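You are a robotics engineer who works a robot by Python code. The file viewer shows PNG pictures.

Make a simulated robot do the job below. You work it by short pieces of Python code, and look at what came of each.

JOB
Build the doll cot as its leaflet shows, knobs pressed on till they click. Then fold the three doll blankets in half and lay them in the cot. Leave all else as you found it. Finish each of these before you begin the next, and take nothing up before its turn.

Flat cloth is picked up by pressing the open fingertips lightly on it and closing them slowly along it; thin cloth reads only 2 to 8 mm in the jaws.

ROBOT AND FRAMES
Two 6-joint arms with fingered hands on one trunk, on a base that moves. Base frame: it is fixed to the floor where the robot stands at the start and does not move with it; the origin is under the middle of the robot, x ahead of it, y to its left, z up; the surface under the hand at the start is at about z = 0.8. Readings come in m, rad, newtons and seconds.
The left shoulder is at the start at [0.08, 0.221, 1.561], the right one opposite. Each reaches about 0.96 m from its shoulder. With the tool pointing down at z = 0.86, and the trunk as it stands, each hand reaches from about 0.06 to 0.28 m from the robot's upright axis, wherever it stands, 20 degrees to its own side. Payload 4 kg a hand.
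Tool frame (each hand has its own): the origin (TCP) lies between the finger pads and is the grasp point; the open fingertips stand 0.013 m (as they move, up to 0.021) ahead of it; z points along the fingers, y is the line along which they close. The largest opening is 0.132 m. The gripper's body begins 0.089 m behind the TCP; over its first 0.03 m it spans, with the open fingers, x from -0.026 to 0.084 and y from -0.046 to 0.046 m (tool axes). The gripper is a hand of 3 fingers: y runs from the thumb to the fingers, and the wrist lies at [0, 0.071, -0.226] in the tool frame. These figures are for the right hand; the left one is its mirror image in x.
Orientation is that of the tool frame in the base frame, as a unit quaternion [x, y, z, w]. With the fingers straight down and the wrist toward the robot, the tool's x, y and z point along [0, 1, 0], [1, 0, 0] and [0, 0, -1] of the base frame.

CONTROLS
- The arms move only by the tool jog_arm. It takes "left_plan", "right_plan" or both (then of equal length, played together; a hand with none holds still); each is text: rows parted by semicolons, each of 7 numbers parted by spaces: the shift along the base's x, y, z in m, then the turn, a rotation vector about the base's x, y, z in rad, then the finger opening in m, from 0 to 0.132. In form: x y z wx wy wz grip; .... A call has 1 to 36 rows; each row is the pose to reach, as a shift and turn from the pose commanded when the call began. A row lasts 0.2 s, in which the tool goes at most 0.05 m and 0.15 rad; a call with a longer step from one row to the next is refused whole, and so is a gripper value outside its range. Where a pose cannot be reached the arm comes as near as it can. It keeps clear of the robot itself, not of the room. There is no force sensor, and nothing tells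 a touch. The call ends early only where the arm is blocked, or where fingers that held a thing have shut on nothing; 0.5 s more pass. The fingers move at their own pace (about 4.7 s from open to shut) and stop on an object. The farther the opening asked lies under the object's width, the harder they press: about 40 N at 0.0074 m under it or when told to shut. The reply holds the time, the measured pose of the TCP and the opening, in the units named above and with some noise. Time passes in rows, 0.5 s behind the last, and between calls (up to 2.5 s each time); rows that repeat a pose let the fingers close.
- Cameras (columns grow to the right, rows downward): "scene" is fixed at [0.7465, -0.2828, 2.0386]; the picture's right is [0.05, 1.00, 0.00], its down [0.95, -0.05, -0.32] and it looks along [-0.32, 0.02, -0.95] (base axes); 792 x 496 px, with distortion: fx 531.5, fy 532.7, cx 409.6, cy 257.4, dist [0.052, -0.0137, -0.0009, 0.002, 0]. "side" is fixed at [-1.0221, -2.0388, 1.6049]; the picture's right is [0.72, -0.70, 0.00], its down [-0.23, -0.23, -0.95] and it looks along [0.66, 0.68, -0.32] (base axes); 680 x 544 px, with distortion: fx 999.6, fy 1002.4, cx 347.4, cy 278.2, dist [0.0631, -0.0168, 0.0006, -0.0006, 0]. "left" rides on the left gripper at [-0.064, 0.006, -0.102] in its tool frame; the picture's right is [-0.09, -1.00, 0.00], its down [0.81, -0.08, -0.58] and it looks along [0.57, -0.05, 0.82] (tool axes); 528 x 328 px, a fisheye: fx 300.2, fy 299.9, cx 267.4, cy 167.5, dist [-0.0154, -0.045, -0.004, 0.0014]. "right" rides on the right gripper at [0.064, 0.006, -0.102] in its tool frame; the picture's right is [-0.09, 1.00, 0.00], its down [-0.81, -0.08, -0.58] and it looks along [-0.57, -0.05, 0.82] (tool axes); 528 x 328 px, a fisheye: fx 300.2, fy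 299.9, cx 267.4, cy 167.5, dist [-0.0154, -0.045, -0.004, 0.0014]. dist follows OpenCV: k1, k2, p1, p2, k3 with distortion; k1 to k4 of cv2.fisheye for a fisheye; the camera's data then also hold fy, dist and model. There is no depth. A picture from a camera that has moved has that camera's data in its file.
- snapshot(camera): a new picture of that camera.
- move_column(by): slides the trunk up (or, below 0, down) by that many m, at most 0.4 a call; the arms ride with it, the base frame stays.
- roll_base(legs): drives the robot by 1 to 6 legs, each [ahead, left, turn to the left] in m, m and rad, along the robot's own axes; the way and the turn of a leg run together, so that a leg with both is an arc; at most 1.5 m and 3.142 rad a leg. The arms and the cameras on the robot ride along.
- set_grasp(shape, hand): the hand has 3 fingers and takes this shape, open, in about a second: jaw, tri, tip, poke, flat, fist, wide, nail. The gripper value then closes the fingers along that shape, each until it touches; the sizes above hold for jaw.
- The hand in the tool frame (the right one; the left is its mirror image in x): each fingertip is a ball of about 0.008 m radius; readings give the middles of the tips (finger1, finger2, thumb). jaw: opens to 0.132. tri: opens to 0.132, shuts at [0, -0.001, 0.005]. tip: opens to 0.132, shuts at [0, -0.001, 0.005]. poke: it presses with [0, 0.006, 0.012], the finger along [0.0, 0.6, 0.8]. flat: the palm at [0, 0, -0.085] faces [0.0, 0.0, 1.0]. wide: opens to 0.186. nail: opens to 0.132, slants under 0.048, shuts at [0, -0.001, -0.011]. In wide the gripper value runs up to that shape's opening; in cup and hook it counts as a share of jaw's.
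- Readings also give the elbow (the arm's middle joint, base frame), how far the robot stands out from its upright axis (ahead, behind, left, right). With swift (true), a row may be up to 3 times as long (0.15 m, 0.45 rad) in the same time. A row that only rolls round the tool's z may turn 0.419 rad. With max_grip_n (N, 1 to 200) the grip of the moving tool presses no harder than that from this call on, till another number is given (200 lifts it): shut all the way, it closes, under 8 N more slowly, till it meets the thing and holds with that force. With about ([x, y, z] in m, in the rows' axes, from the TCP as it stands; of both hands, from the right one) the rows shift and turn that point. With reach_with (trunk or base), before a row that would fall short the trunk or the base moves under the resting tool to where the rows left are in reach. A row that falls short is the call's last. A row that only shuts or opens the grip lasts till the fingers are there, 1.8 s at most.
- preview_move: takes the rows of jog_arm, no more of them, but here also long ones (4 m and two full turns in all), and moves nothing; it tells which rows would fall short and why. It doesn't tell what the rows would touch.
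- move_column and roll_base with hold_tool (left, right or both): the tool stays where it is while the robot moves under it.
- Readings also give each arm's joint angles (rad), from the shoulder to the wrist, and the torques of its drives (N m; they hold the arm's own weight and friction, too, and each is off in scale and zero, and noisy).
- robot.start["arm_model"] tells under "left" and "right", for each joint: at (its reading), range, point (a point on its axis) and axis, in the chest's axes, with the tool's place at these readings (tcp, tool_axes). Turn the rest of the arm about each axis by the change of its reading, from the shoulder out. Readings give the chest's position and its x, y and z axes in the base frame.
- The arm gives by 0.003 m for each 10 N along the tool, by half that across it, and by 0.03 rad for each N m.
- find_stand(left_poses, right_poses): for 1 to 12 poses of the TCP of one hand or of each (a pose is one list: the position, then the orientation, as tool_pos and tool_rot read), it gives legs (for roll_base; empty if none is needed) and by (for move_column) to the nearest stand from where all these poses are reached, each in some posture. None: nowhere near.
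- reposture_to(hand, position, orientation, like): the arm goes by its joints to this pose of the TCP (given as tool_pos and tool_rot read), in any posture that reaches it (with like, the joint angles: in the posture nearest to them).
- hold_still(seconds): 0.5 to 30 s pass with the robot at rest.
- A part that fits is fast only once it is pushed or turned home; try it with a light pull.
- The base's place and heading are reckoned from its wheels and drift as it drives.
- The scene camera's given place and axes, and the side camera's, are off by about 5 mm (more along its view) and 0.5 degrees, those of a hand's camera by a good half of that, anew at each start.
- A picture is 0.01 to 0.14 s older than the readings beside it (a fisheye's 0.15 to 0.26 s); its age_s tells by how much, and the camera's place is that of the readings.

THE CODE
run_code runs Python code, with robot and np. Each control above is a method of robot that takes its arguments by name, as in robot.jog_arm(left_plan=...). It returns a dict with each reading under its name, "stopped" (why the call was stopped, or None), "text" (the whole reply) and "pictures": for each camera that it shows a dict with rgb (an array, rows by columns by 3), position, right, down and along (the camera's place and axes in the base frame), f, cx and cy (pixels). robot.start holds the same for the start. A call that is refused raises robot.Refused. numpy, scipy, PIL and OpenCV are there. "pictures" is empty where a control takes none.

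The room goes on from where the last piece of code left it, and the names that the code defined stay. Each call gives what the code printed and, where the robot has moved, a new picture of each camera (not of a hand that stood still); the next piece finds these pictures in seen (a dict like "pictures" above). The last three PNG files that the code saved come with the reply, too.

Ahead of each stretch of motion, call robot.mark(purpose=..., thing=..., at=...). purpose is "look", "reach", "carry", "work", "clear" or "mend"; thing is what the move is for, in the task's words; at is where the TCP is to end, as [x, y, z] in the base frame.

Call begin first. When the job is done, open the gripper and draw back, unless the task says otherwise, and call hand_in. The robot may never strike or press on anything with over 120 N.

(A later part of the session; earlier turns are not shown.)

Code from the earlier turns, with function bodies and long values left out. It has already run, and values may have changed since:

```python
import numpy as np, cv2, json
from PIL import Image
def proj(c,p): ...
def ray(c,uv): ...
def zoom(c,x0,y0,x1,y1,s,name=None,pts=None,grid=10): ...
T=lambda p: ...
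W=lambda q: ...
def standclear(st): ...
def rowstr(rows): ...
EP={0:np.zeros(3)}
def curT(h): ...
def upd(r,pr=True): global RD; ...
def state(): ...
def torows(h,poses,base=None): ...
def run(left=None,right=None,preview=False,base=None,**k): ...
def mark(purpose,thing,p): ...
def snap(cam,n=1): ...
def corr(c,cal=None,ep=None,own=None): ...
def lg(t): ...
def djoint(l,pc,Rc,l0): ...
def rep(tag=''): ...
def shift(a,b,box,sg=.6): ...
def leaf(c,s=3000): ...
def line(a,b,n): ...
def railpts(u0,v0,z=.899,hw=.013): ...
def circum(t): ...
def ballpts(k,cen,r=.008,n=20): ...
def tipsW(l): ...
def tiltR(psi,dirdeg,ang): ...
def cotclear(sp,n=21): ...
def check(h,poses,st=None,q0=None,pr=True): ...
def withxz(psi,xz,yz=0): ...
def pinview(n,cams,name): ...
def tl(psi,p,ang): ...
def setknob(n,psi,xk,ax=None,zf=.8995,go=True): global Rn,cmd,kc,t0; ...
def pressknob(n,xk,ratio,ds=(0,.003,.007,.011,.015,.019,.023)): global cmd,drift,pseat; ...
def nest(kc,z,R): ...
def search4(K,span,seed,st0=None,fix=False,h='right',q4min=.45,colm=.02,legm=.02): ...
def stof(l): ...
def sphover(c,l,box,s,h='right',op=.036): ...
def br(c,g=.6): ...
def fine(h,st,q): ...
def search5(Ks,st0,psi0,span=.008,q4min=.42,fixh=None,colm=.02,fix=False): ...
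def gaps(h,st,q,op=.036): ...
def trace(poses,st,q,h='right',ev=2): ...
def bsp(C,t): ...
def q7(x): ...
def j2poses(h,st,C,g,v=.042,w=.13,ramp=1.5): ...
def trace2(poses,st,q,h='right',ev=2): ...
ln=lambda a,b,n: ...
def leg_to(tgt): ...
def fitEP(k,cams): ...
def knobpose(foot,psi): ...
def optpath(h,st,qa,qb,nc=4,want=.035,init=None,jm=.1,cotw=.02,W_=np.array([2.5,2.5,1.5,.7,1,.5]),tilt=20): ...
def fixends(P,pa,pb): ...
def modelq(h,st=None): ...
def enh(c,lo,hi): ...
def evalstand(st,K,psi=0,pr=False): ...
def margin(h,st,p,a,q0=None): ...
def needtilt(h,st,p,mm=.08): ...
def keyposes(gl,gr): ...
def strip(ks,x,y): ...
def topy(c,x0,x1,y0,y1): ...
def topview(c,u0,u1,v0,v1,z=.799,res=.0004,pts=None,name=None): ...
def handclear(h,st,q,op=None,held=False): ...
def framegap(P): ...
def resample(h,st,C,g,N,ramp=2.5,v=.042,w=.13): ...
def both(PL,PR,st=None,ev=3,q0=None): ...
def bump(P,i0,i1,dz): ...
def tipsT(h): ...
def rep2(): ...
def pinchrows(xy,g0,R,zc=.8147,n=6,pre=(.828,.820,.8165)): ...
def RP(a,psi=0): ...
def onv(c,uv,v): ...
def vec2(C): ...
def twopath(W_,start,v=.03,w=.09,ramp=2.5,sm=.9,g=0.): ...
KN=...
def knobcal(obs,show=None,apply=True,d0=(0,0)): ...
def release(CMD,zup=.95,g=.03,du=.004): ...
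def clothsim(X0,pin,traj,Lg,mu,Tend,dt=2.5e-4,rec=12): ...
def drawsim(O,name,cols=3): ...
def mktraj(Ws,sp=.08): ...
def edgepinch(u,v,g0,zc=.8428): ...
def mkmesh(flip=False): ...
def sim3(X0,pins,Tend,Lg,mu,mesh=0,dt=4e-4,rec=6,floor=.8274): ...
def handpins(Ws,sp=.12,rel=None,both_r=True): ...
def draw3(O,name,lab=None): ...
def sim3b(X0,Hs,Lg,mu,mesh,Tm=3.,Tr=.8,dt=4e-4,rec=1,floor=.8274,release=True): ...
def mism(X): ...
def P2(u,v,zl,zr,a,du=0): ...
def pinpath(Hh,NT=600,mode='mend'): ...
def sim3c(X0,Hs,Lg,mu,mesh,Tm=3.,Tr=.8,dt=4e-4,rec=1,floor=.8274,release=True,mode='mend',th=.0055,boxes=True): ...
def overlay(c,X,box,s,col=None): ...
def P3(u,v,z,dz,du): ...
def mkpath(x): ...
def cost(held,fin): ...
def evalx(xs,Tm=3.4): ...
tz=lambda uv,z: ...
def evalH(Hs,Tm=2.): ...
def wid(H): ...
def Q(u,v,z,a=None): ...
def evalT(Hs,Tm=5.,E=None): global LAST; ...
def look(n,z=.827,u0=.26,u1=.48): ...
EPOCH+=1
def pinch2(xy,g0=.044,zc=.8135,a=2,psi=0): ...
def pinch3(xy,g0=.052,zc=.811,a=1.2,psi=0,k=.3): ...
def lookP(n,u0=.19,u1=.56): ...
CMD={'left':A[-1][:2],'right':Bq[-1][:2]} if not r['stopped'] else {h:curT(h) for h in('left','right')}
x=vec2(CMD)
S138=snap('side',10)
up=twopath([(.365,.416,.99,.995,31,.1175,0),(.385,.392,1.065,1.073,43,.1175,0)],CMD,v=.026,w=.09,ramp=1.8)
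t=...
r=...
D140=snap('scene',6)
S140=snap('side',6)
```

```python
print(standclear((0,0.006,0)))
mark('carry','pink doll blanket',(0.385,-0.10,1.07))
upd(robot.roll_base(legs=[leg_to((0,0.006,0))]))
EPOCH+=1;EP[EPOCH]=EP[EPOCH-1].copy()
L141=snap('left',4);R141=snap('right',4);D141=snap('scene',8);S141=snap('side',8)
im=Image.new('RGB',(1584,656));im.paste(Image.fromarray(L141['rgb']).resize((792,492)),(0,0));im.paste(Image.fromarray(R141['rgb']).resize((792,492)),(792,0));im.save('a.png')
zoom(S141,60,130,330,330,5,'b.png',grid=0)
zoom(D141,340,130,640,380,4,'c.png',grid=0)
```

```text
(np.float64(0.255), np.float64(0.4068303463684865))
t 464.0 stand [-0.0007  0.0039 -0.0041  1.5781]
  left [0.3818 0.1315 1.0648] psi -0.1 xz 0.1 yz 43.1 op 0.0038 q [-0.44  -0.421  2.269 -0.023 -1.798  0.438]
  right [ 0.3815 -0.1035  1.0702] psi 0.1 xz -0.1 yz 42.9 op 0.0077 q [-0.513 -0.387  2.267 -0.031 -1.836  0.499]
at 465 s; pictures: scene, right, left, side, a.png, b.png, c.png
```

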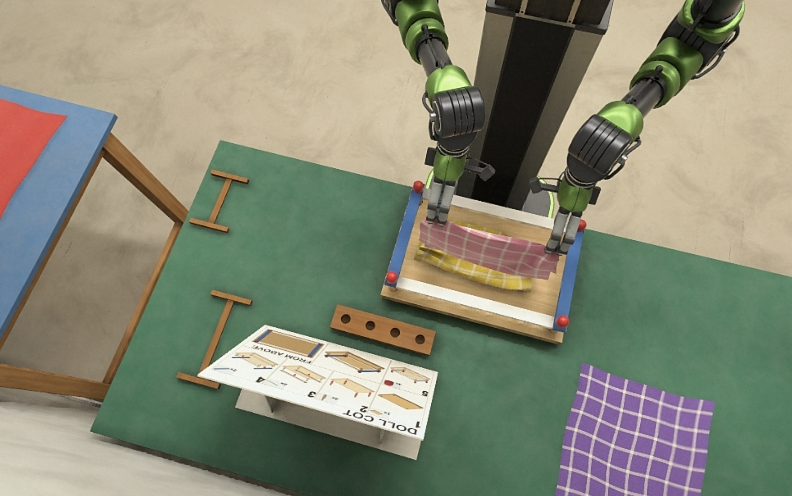

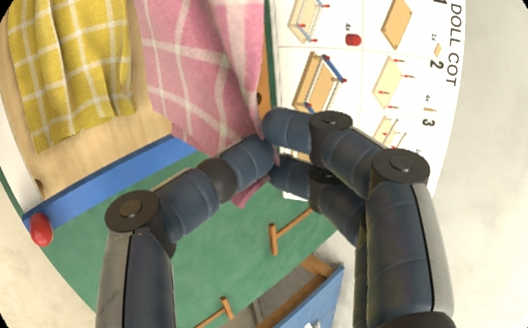

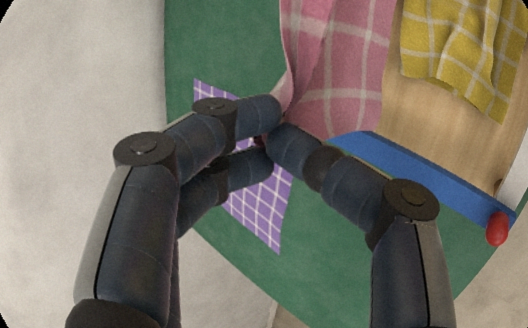

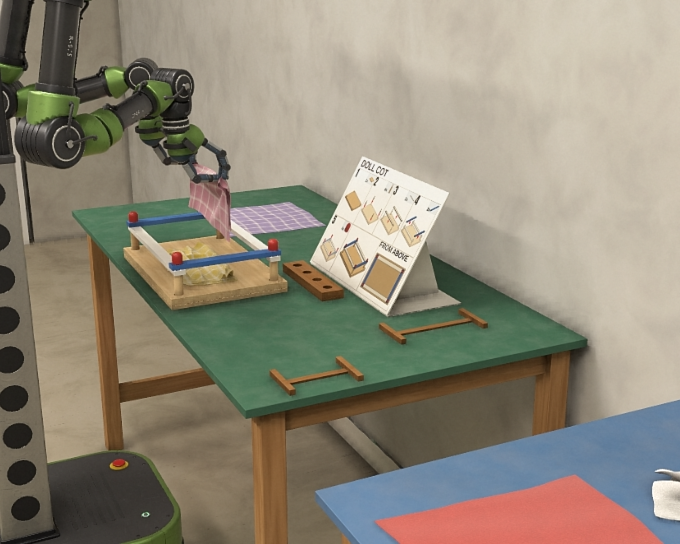

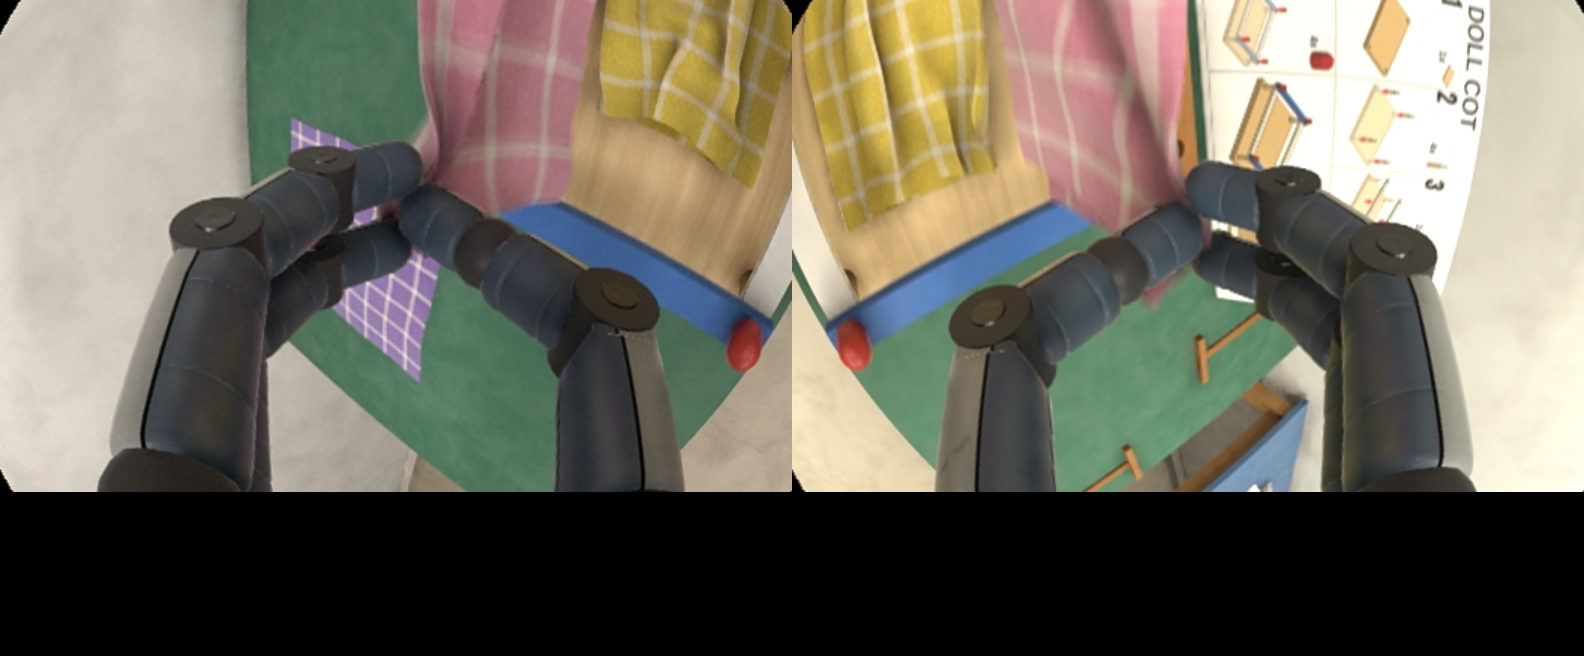

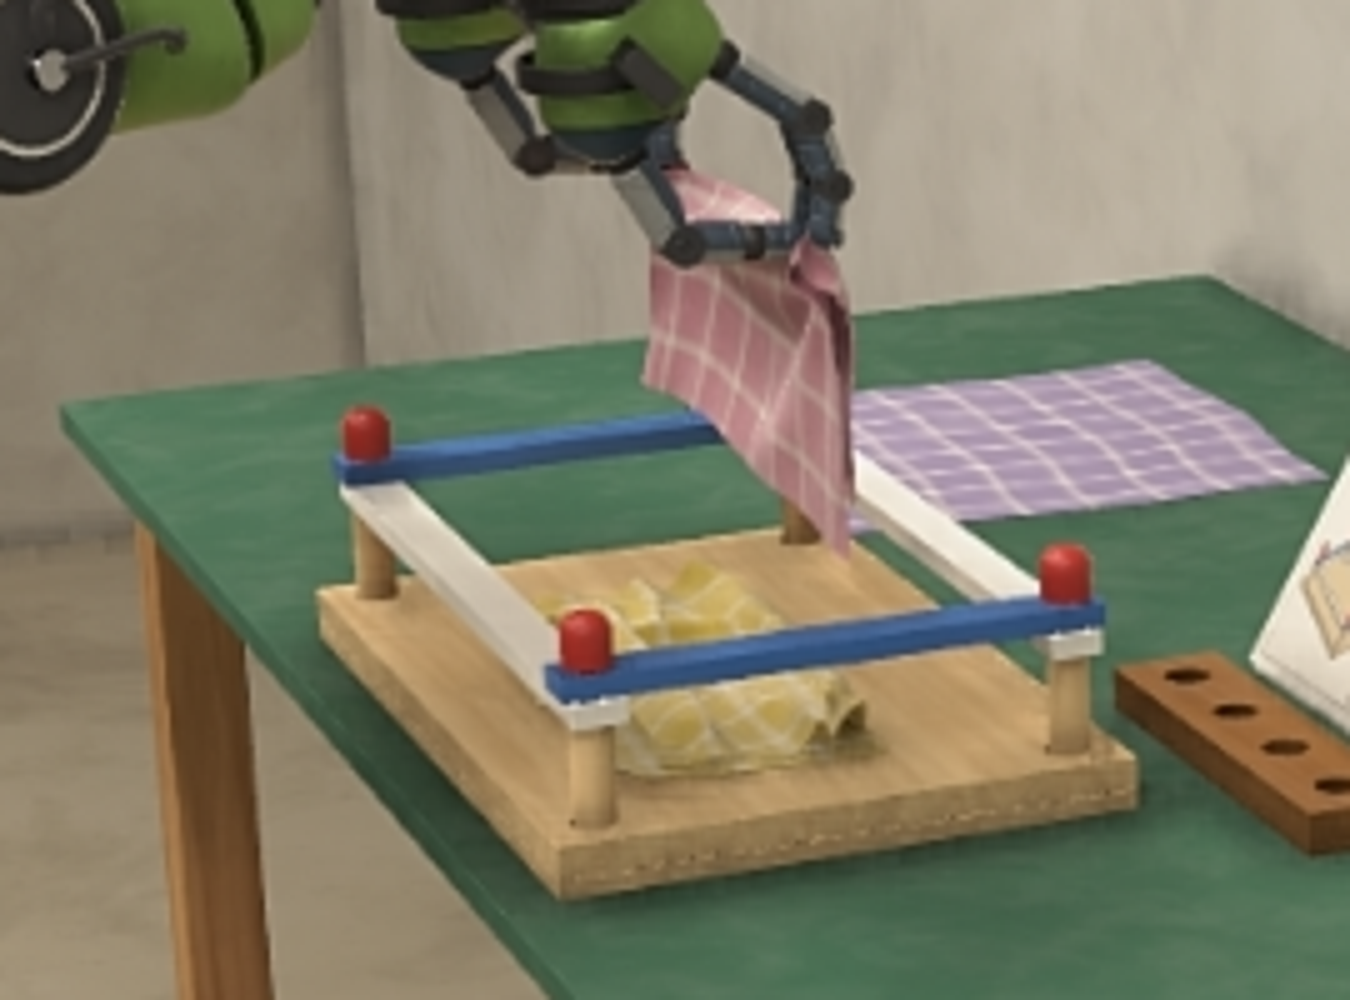

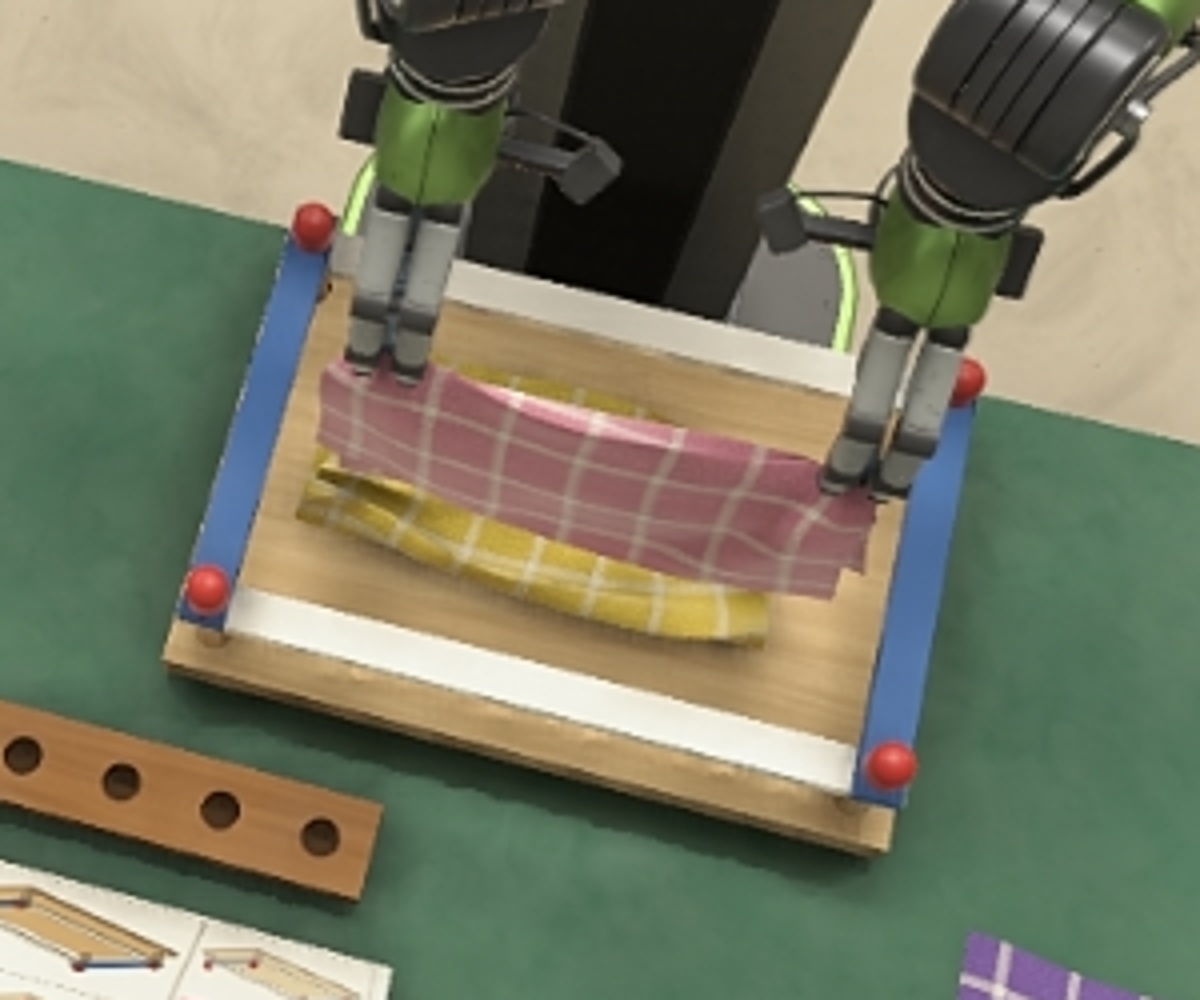

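```python
print(KN.keys())
knobcal([('H1',R141),('H3',L141)],show='a.png',apply=False)
pts=np.concatenate([W(np.array(tipsT(h))) if np.array(tipsT(h)).ndim==2 else None for h in('left','right')]) if True else None
print(tipsT('left'),tipsT('right'))
zoom(D141,400,190,590,290,7,'b.png',pts=proj(corr(D141),pts),grid=10)
zoom(S141,160,150,280,270,9,'c.png',pts=proj(corr(S141),pts),grid=10)
```

```text
dict_keys(['H1', 'H2', 'H3', 'H4'])
fit [ 0.1827 -0.2433  0.8995  0.      0.    ] sd [0.0001 0.0001 0.0001 0.0003 0.0003] med res 0.34 63
H1 right [-0.0005 -0.0046 -0.    ]
fit [ 0.3025  0.1204  0.8995 -0.     -0.    ] sd [0.0001 0.0001 0.0001 0.0003 0.0003] med res 0.36 63
H3 left [ 0.0011 -0.003  -0.    ]
drift [0.0009 0.0037 0.0027] [-0.5 -0.7  0.5  0.7  0.5]
[[0.3893 0.1194 1.0647]
 [0.3872 0.1437 1.0676]
 [0.3781 0.1312 1.0598]] [[ 0.3882 -0.0911  1.0728]
 [ 0.389  -0.1152  1.0731]
 [ 0.3779 -0.1035  1.0674]]
at 465 s; pictures: a.png, b.png, c.png
```

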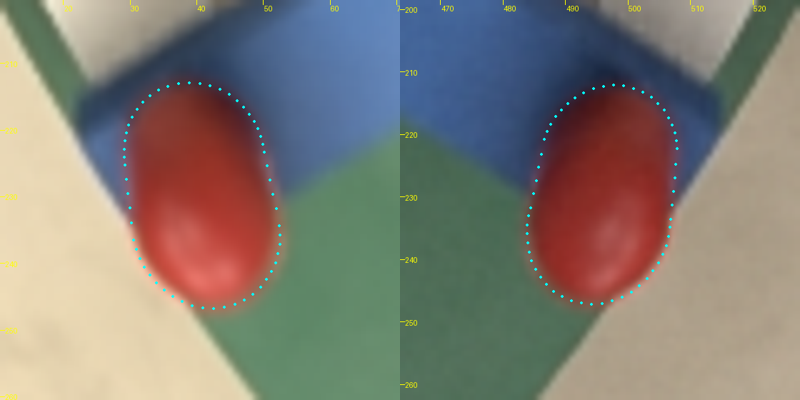

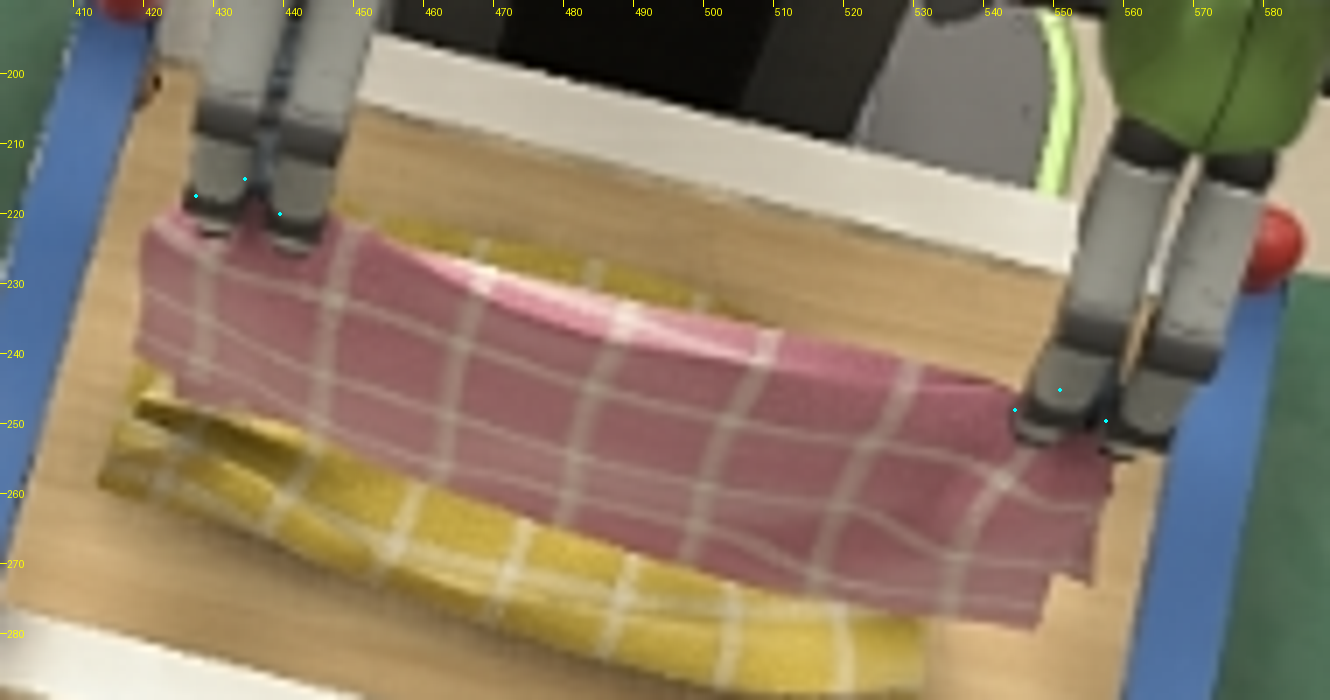

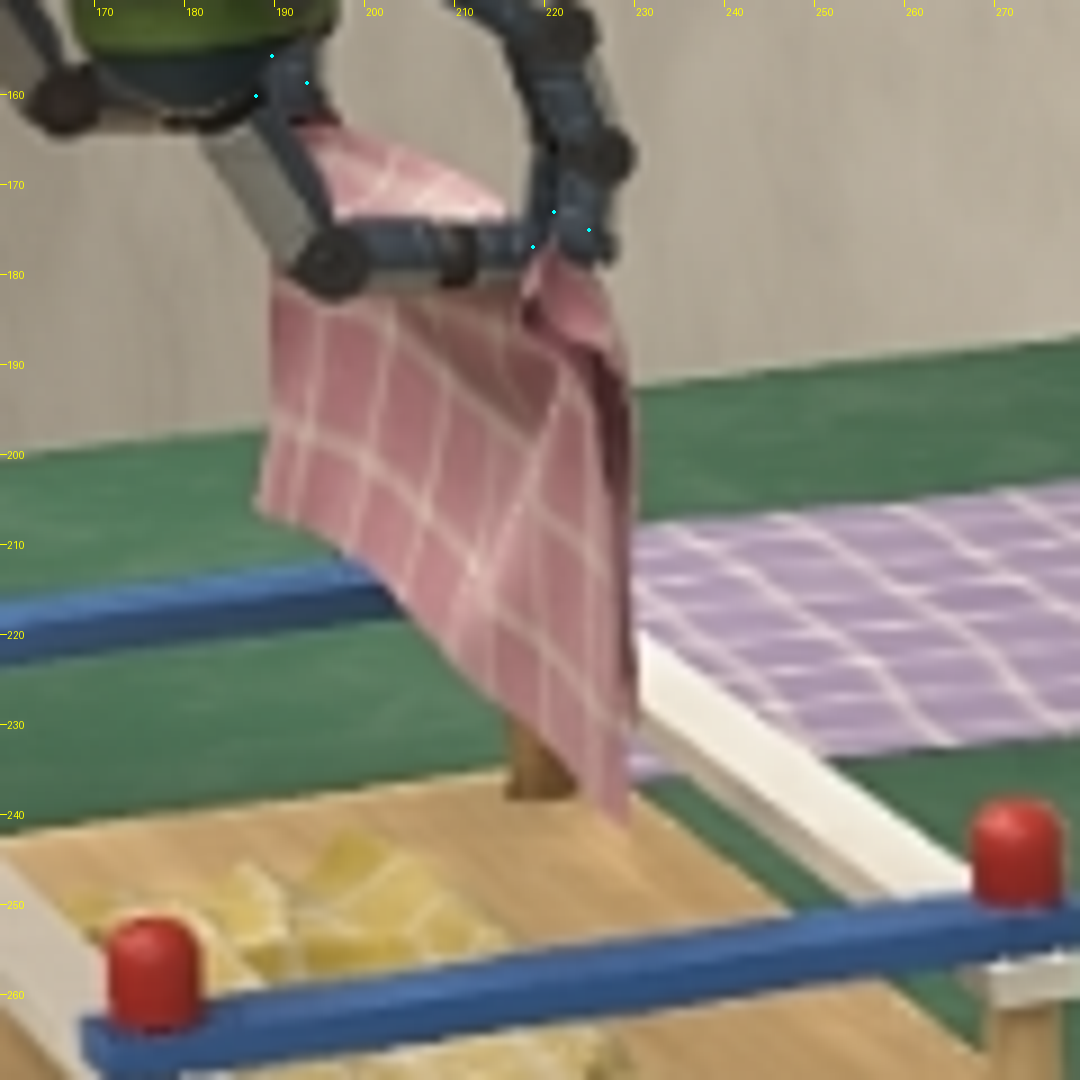

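```python
knobcal([('H1',R141),('H3',L141)],apply=True)
state()
def tri2(obs):
    A=np.zeros((3,3));b=np.zeros(3)
    for c,uv in obs:
        cc=corr(c);d=np.array(ray(cc,uv)).ravel()
        if d.size>3: d=d[-3:]
        d=d/np.linalg.norm(d);M=np.eye(3)-np.outer(d,d);A+=M;b+=M@cc['position']
    p=np.linalg.solve(A,b);return T(p).round(4),[np.round(proj(corr(c),p[None])[0]-np.array(uv),1) for c,uv in obs]
print('right near corner',tri2([(S141,(228.8,241.5)),(D141,(423.5,246)),(R141,(172,133))]))
print('left near corner',tri2([(S141,(188,206.5)),(D141,(548,279)),(L141,(378,133))]))
print('left near corner b',tri2([(S141,(188,206.5)),(D141,(555.5,273)),(L141,(378,133))]))
print('right far corner',tri2([(S141,(230,230)),(D141,(418.5,240))]))
```

```text
fit [ 0.1827 -0.2433  0.8995  0.      0.    ] sd [0.0001 0.0001 0.0001 0.0003 0.0003] med res 0.34 63
H1 right [-0.0005 -0.0046 -0.    ]
fit [ 0.3025  0.1204  0.8995 -0.     -0.    ] sd [0.0001 0.0001 0.0001 0.0003 0.0003] med res 0.36 63
H3 left [ 0.0011 -0.003  -0.    ]
drift [0.0009 0.0037 0.0027] [-0.5 -0.7  0.5  0.7  0.5]
t 464.0 stand [-0.0009  0.007  -0.0014  1.5781]
  left [0.3812 0.1357 1.0648] psi 0.1 xz 0.1 yz 43.1 op 0.0038 q [-0.44  -0.421  2.269 -0.023 -1.798  0.438]
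  right [ 0.3815 -0.0993  1.0702] psi 0.3 xz -0.1 yz 42.9 op 0.0077 q [-0.513 -0.387  2.267 -0.031 -1.836  0.499]
right near corner (array([ 0.3932, -0.1283,  0.9235]), [array([  2.3, -10.4]), array([ -3.8, 173.7]), array([-10.2,  28.8])])
left near corner (array([0.3884, 0.1713, 0.926 ]), [array([  1.8, -16.7]), array([  5.4, 274.4]), array([ -3.3, 241.7])])
left near corner b (array([0.3834, 0.1753, 0.9294]), [array([ -0.6, -19.1]), array([  0.5, 283. ]), array([ -0.8, 244.2])])
right far corner (array([ 0.3915, -0.1311,  0.9461]), [array([0.4, 0.4]), array([  0.3, 178.8])])
at 465 s; pictures: t.png
```

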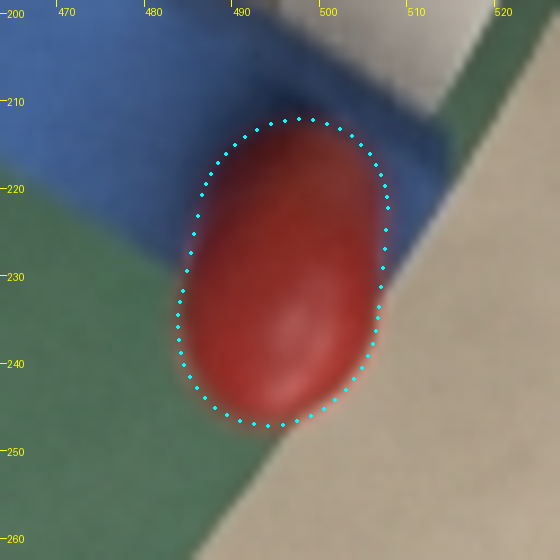

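```python
CMD={h:curT(h) for h in('left','right')}
print(vec2(CMD))
rows=[(.42,.016,1.03,1.036,37,.117),(.453,.015,.992,.998,32,.117),(.446,.015,.969,.975,28,.117),(.415,.015,.949,.954,24,.117),(.375,.015,.923,.927,18,.117),(.341,.015,.891,.894,13,.117),(.327,.015,.868,.868,8,.117)]
PP=twopath(rows,CMD,v=.018,w=.06,ramp=2.,sm=.6)
print(len(PP['left']))
both(PP['left'],PP['right'],ev=1)
run(left=PP['left'],right=PP['right'],preview=True,base=CMD)
```

```text
[ 0.3814  0.0182  1.0648  1.0702 43.0067  0.1175 -0.0002  0.069 ]
18
 0 | [0.384 0.135 1.062] psi 0.1 xz 0.0 yz 42.5 m0.19 q4 2.25 fr 0.155 | [ 0.385 -0.099  1.067] psi 0.1 xz 0.0 yz 42.5 m0.17 q4 2.24 fr 0.159 aa 0.065
 1 | [0.394 0.135 1.053] psi 0.0 xz 0.0 yz 41.0 m0.18 q4 2.20 fr 0.146 | [ 0.395 -0.1    1.059] psi 0.0 xz 0.0 yz 41.0 m0.16 q4 2.20 fr 0.148 aa 0.065
 2 | [0.408 0.134 1.041] psi 0.0 xz 0.0 yz 38.9 m0.16 q4 2.14 fr 0.130 | [ 0.408 -0.1    1.047] psi 0.0 xz 0.0 yz 38.9 m0.14 q4 2.14 fr 0.133 aa 0.064
 3 | [0.421 0.133 1.029] psi 0.0 xz 0.0 yz 36.9 m0.14 q4 2.07 fr 0.116 | [ 0.421 -0.101  1.035] psi 0.0 xz 0.0 yz 36.9 m0.12 q4 2.07 fr 0.118 aa 0.064
 4 | [0.433 0.133 1.016] psi 0.0 xz 0.0 yz 35.1 m0.14 q4 2.00 fr 0.101 | [ 0.433 -0.101  1.022] psi 0.0 xz 0.0 yz 35.1 m0.12 q4 2.00 fr 0.102 aa 0.064
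 5 | [0.444 0.132 1.002] psi 0.0 xz 0.0 yz 33.3 m0.13 q4 1.92 fr 0.088 | [ 0.444 -0.102  1.008] psi 0.0 xz 0.0 yz 33.3 m0.12 q4 1.93 fr 0.088 aa 0.064
 6 | [0.449 0.132 0.987] psi 0.0 xz 0.0 yz 31.1 m0.13 q4 1.86 fr 0.076 | [ 0.449 -0.102  0.993] psi 0.0 xz 0.0 yz 31.1 m0.12 q4 1.86 fr 0.074 aa 0.064
 7 | [0.445 0.132 0.972] psi 0.0 xz 0.0 yz 28.5 m0.13 q4 1.80 fr 0.065 | [ 0.445 -0.102  0.978] psi 0.0 xz 0.0 yz 28.5 m0.11 q4 1.81 fr 0.062 aa 0.064
 8 | [0.432 0.132 0.961] psi 0.0 xz 0.0 yz 26.3 m0.12 q4 1.78 fr 0.061 | [ 0.432 -0.102  0.966] psi 0.0 xz 0.0 yz 26.3 m0.11 q4 1.79 fr 0.056 aa 0.064
 9 | [0.418 0.132 0.951] psi 0.0 xz 0.0 yz 24.3 m0.11 q4 1.77 fr 0.062 | [ 0.418 -0.102  0.956] psi 0.0 xz 0.0 yz 24.3 m0.10 q4 1.78 fr 0.057 aa 0.064
10 | [0.403 0.132 0.941] psi 0.0 xz 0.0 yz 22.2 m0.10 q4 1.76 fr 0.059 | [ 0.403 -0.102  0.946] psi 0.0 xz 0.0 yz 22.2 m0.09 q4 1.76 fr 0.054 aa 0.064
11 | [0.388 0.132 0.931] psi 0.0 xz 0.0 yz 19.9 m0.09 q4 1.75 fr 0.053 | [ 0.388 -0.102  0.936] psi 0.0 xz 0.0 yz 19.9 m0.09 q4 1.75 fr 0.047 aa 0.064
12 | [0.374 0.132 0.921] psi 0.0 xz 0.0 yz 17.8 m0.09 q4 1.73 fr 0.048 | [ 0.374 -0.102  0.925] psi 0.0 xz 0.0 yz 17.8 m0.08 q4 1.73 fr 0.040 aa 0.064
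13 | [0.36  0.132 0.909] psi 0.0 xz 0.0 yz 15.8 m0.09 q4 1.70 fr 0.045 | [ 0.36  -0.102  0.913] psi 0.0 xz 0.0 yz 15.8 m0.09 q4 1.70 fr 0.036 aa 0.064
14 | [0.348 0.132 0.897] psi 0.0 xz 0.0 yz 13.8 m0.10 q4 1.67 fr 0.045 | [ 0.348 -0.102  0.9  ] psi 0.0 xz 0.0 yz 13.8 m0.10 q4 1.66 fr 0.034 aa 0.064
15 | [0.337 0.132 0.883] psi 0.0 xz 0.0 yz 11.2 m0.10 q4 1.61 fr 0.031 | [ 0.337 -0.102  0.885] psi 0.0 xz 0.0 yz 11.2 m0.10 q4 1.61 fr 0.032 aa 0.064
16 | [0.329 0.132 0.872] psi 0.0 xz 0.0 yz 8.8 m0.09 q4 1.56 fr 0.020 | [ 0.329 -0.102  0.872] psi 0.0 xz 0.0 yz 8.8 m0.10 q4 1.55 fr 0.020 aa 0.064
17 | [0.327 0.132 0.868] psi 0.0 xz 0.0 yz 8.0 m0.09 q4 1.54 fr 0.017 | [ 0.327 -0.102  0.868] psi 0.0 xz 0.0 yz 8.0 m0.10 q4 1.53 fr 0.017 aa 0.064
{'aa': 0.064, 'frame': 0.017, 'leaf': 0.228, 'm': 0.084, 'e': 0.0}
every row is in reach
at 465 s; pictures: scene, side
```

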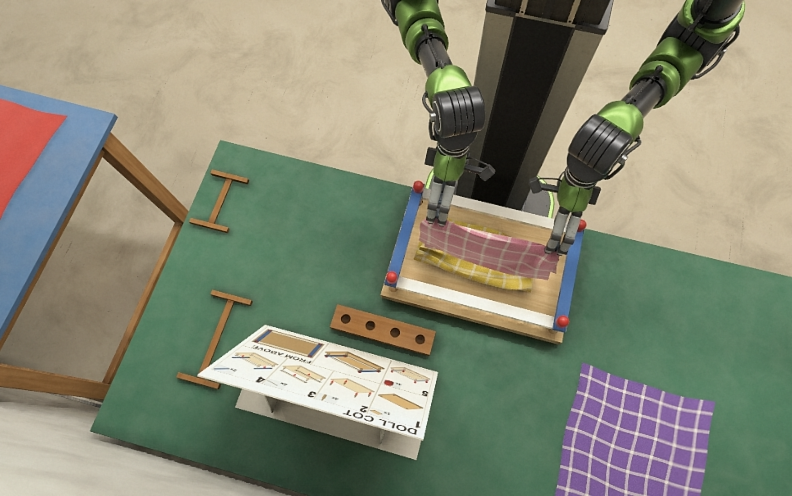

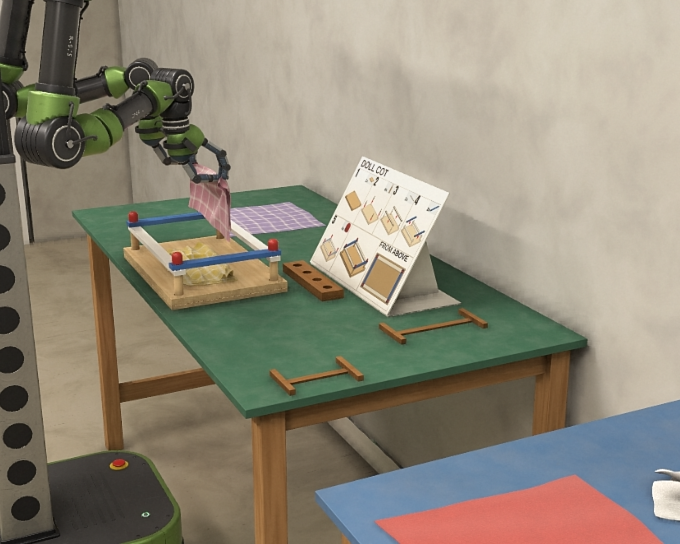

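```python
mark('carry','pink doll blanket',PP['right'][-1][0])
r=run(left=PP['left'],right=PP['right'],base=CMD,max_grip_n=20)
CMD={h:(PP[h][-1][:2] if not r.get('stopped') else curT(h)) for h in PP}
look(142)
```

```text
t 468.8 stand [-0.0001  0.0137 -0.0016  1.5781]
  left [0.3272 0.1354 0.8677] psi 0.4 xz -0.1 yz 8.1 op 0.0032 q [-0.33  -0.173  1.557  0.187 -1.906  0.351]
  right [ 0.3271 -0.0988  0.8687] psi 0.3 xz -0.0 yz 8.0 op 0.0077 q [-0.365 -0.162  1.55   0.197 -1.909  0.375]
at 469 s; pictures: scene, right, left, side, a.png, c.png, b.png
```

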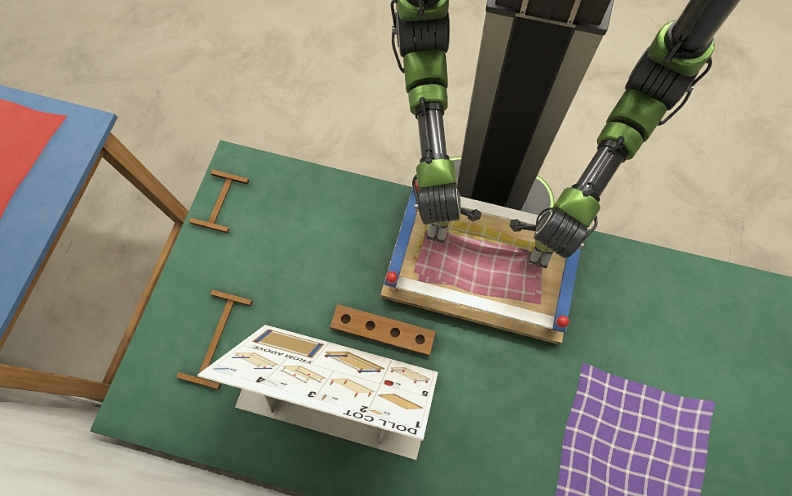

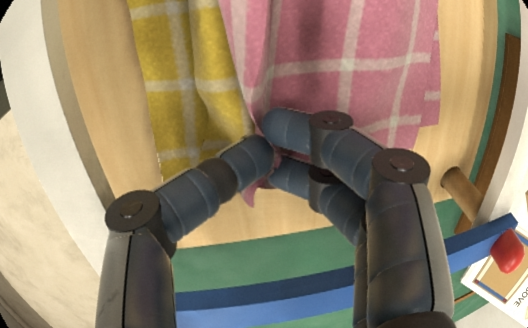

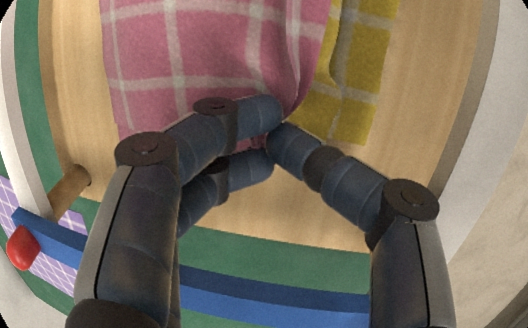

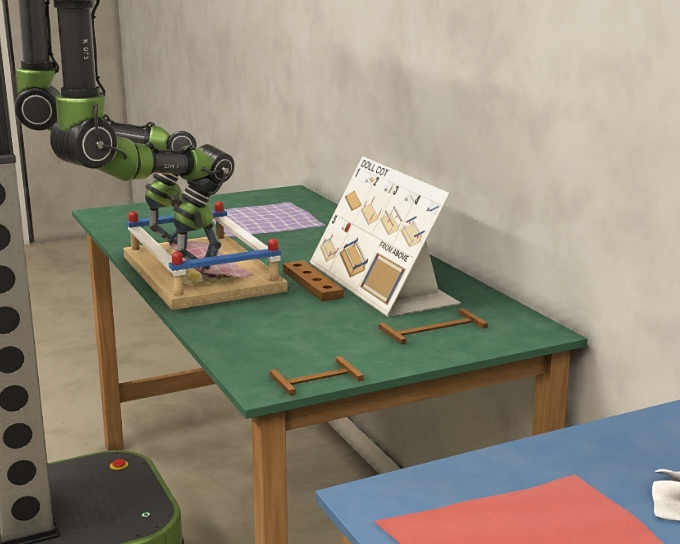

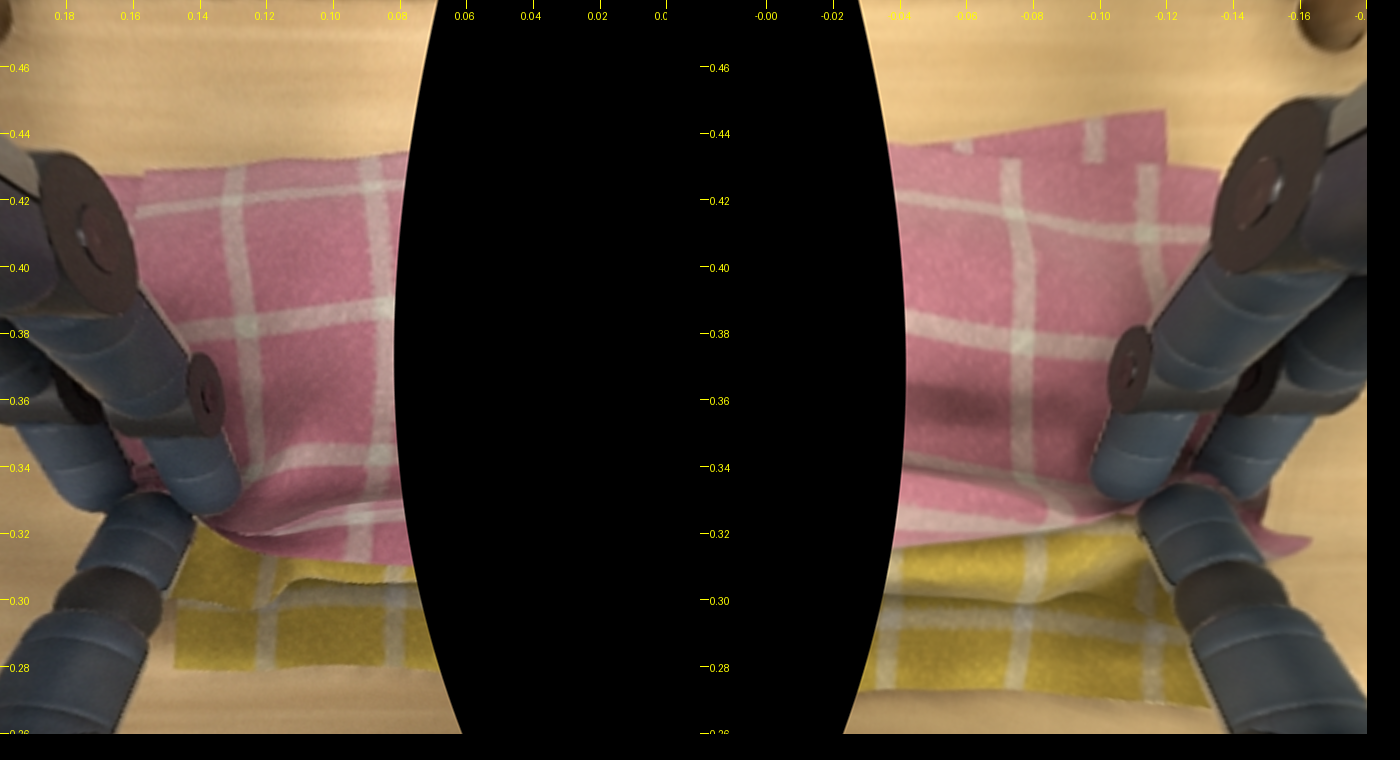

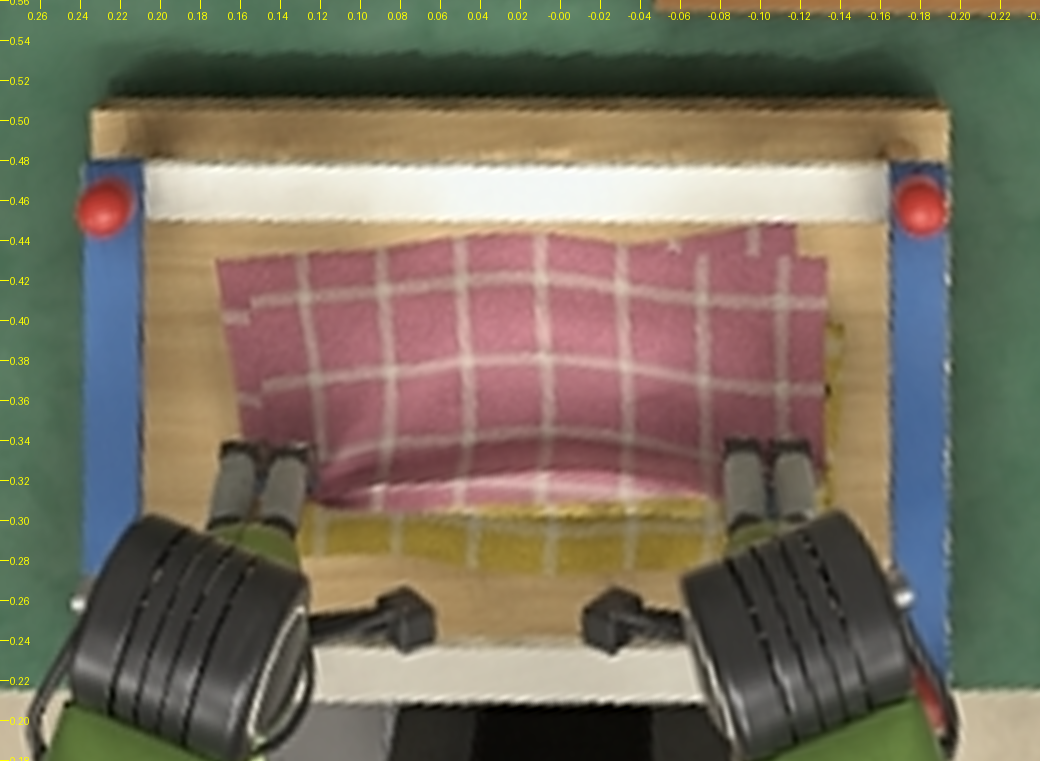

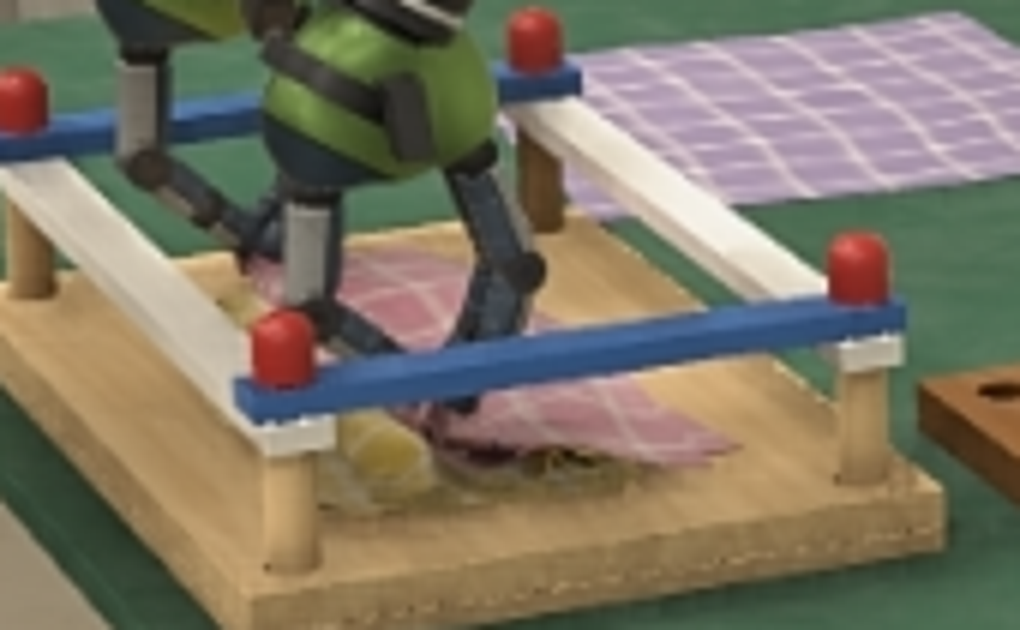

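```python
x=vec2(CMD);print(x)
P0={h:[(CMD[h][0],CMD[h][1],.018),(CMD[h][0]+[.001,0,.004],RP(8.5),.020)] for h in CMD}
up=twopath([(x[0]-.001,x[1],.893,.893,12,x[5]),(x[0]-.008,x[1],.925,.925,19,x[5]),(x[0]+.005,x[1]+.006,.968,.968,27,x[5])],{h:P0[h][-1][:2] for h in P0},v=.024,ramp=1.5,g=.03)
gs=[.020,.022,.026,.034,.042,.05,.056,.056,.056]
REL={h:P0[h]+[(p,R,gs[i]) for i,(p,R,g) in enumerate(up[h])] for h in CMD}
both(REL['left'],REL['right'],ev=1)
for su in(.18,.2,.215):
  for cz in(1.578,1.55,1.53,1.51):
    st=np.array([su,.385,0,cz]);print(su,cz,np.round(standclear(st),3),end=' ')
    both([(np.array([.686,.545,z]),RP(1.2),.052) for z in(.83,.812)],[(np.array([.677,.31,z]),RP(1.2),.052) for z in(.83,.812)],st=st,ev=0)
```

```text
[0.327 0.015 0.868 0.868 8.    0.117 0.    0.   ]
 0 | [0.327 0.132 0.868] psi 0.0 xz 0.0 yz 8.0 m0.10 q4 1.54 fr 0.015 | [ 0.327 -0.102  0.868] psi 0.0 xz 0.0 yz 8.0 m0.10 q4 1.54 fr 0.015 aa 0.064
 1 | [0.328 0.132 0.872] psi 0.0 xz 0.0 yz 8.5 m0.09 q4 1.56 fr 0.018 | [ 0.328 -0.102  0.872] psi 0.0 xz 0.0 yz 8.5 m0.09 q4 1.56 fr 0.018 aa 0.064
 2 | [0.327 0.132 0.879] psi 0.0 xz 0.0 yz 9.8 m0.09 q4 1.60 fr 0.020 | [ 0.327 -0.102  0.879] psi 0.0 xz 0.0 yz 9.8 m0.09 q4 1.60 fr 0.020 aa 0.064
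 3 | [0.324 0.132 0.9  ] psi 0.0 xz 0.0 yz 13.8 m0.10 q4 1.72 fr 0.028 | [ 0.324 -0.102  0.9  ] psi 0.0 xz 0.0 yz 13.8 m0.10 q4 1.72 fr 0.028 aa 0.064
 4 | [0.323 0.133 0.921] psi 0.0 xz 0.0 yz 17.9 m0.12 q4 1.83 fr 0.038 | [ 0.323 -0.101  0.921] psi 0.0 xz 0.0 yz 17.9 m0.12 q4 1.83 fr 0.038 aa 0.064
 5 | [0.325 0.135 0.941] psi 0.0 xz 0.0 yz 21.9 m0.14 q4 1.92 fr 0.049 | [ 0.325 -0.099  0.941] psi 0.0 xz 0.0 yz 21.9 m0.14 q4 1.91 fr 0.049 aa 0.064
 6 | [0.33  0.137 0.961] psi 0.0 xz 0.0 yz 25.7 m0.16 q4 2.00 fr 0.063 | [ 0.33  -0.097  0.961] psi 0.0 xz 0.0 yz 25.7 m0.16 q4 1.99 fr 0.063 aa 0.064
 7 | [0.332 0.138 0.968] psi 0.0 xz 0.0 yz 27.0 m0.16 q4 2.02 fr 0.066 | [ 0.332 -0.096  0.968] psi 0.0 xz 0.0 yz 27.0 m0.17 q4 2.01 fr 0.066 aa 0.064
{'aa': 0.064, 'frame': 0.015, 'leaf': 0.289, 'm': 0.093, 'e': 0.0}
0.18 1.578 [0.075 0.035] {'aa': 0.068, 'frame': 0.132, 'leaf': 0.273, 'm': 0.085, 'e': 0.02}
0.18 1.55 [0.075 0.035] {'aa': 0.065, 'frame': 0.145, 'leaf': 0.275, 'm': 0.186, 'e': 0.0}
0.18 1.53 [0.075 0.035] {'aa': 0.065, 'frame': 0.145, 'leaf': 0.275, 'm': 0.095, 'e': 0.0}
0.18 1.51 [0.075 0.035] {'aa': 0.065, 'frame': 0.145, 'leaf': 0.275, 'm': 0.013, 'e': 0.0}
0.2 1.578 [0.055 0.035] {'aa': 0.065, 'frame': 0.14, 'leaf': 0.274, 'm': 0.049, 'e': 0.007}
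0.2 1.55 [0.055 0.035] {'aa': 0.065, 'frame': 0.145, 'leaf': 0.275, 'm': 0.136, 'e': 0.0}
0.2 1.53 [0.055 0.035] {'aa': 0.065, 'frame': 0.145, 'leaf': 0.275, 'm': 0.052, 'e': 0.0}
0.2 1.51 [0.055 0.035] {'aa': 0.065, 'frame': 0.142, 'leaf': 0.275, 'm': 0.0, 'e': 0.007}
0.215 1.578 [0.04  0.035] {'aa': 0.065, 'frame': 0.145, 'leaf': 0.275, 'm': 0.235, 'e': 0.0}
0.215 1.55 [0.04  0.035] {'aa': 0.065, 'frame': 0.145, 'leaf': 0.275, 'm': 0.105, 'e': 0.0}
0.215 1.53 [0.04  0.035] {'aa': 0.065, 'frame': 0.145, 'leaf': 0.275, 'm': 0.027, 'e': 0.0}
0.215 1.51 [0.04  0.035] {'aa': 0.065, 'frame': 0.136, 'leaf': 0.275, 'm': 0.0, 'e': 0.014}
at 469 s; pictures: none, as the robot has not moved
```

```python
mark('clear','pink doll blanket',REL['right'][-1][0])
r=run(left=REL['left'],right=REL['right'],base=CMD)
CMD={h:(REL[h][-1][:2] if not r.get('stopped') else curT(h)) for h in REL}
look(143,z=.838)
```

```text
t 471.9 stand [-0.0008  0.0137 -0.0016  1.5781]
  left [0.3321 0.1411 0.9679] psi 0.2 xz -0.1 yz 26.9 op 0.0497 q [-0.408 -0.398  2.032  0.096 -1.841  0.429]
  right [ 0.3322 -0.0927  0.9684] psi 0.2 xz -0.1 yz 26.9 op 0.0484 q [-0.492 -0.372  2.014  0.108 -1.843  0.506]
at 472 s; pictures: scene, right, left, side, a.png, c.png, b.png
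```

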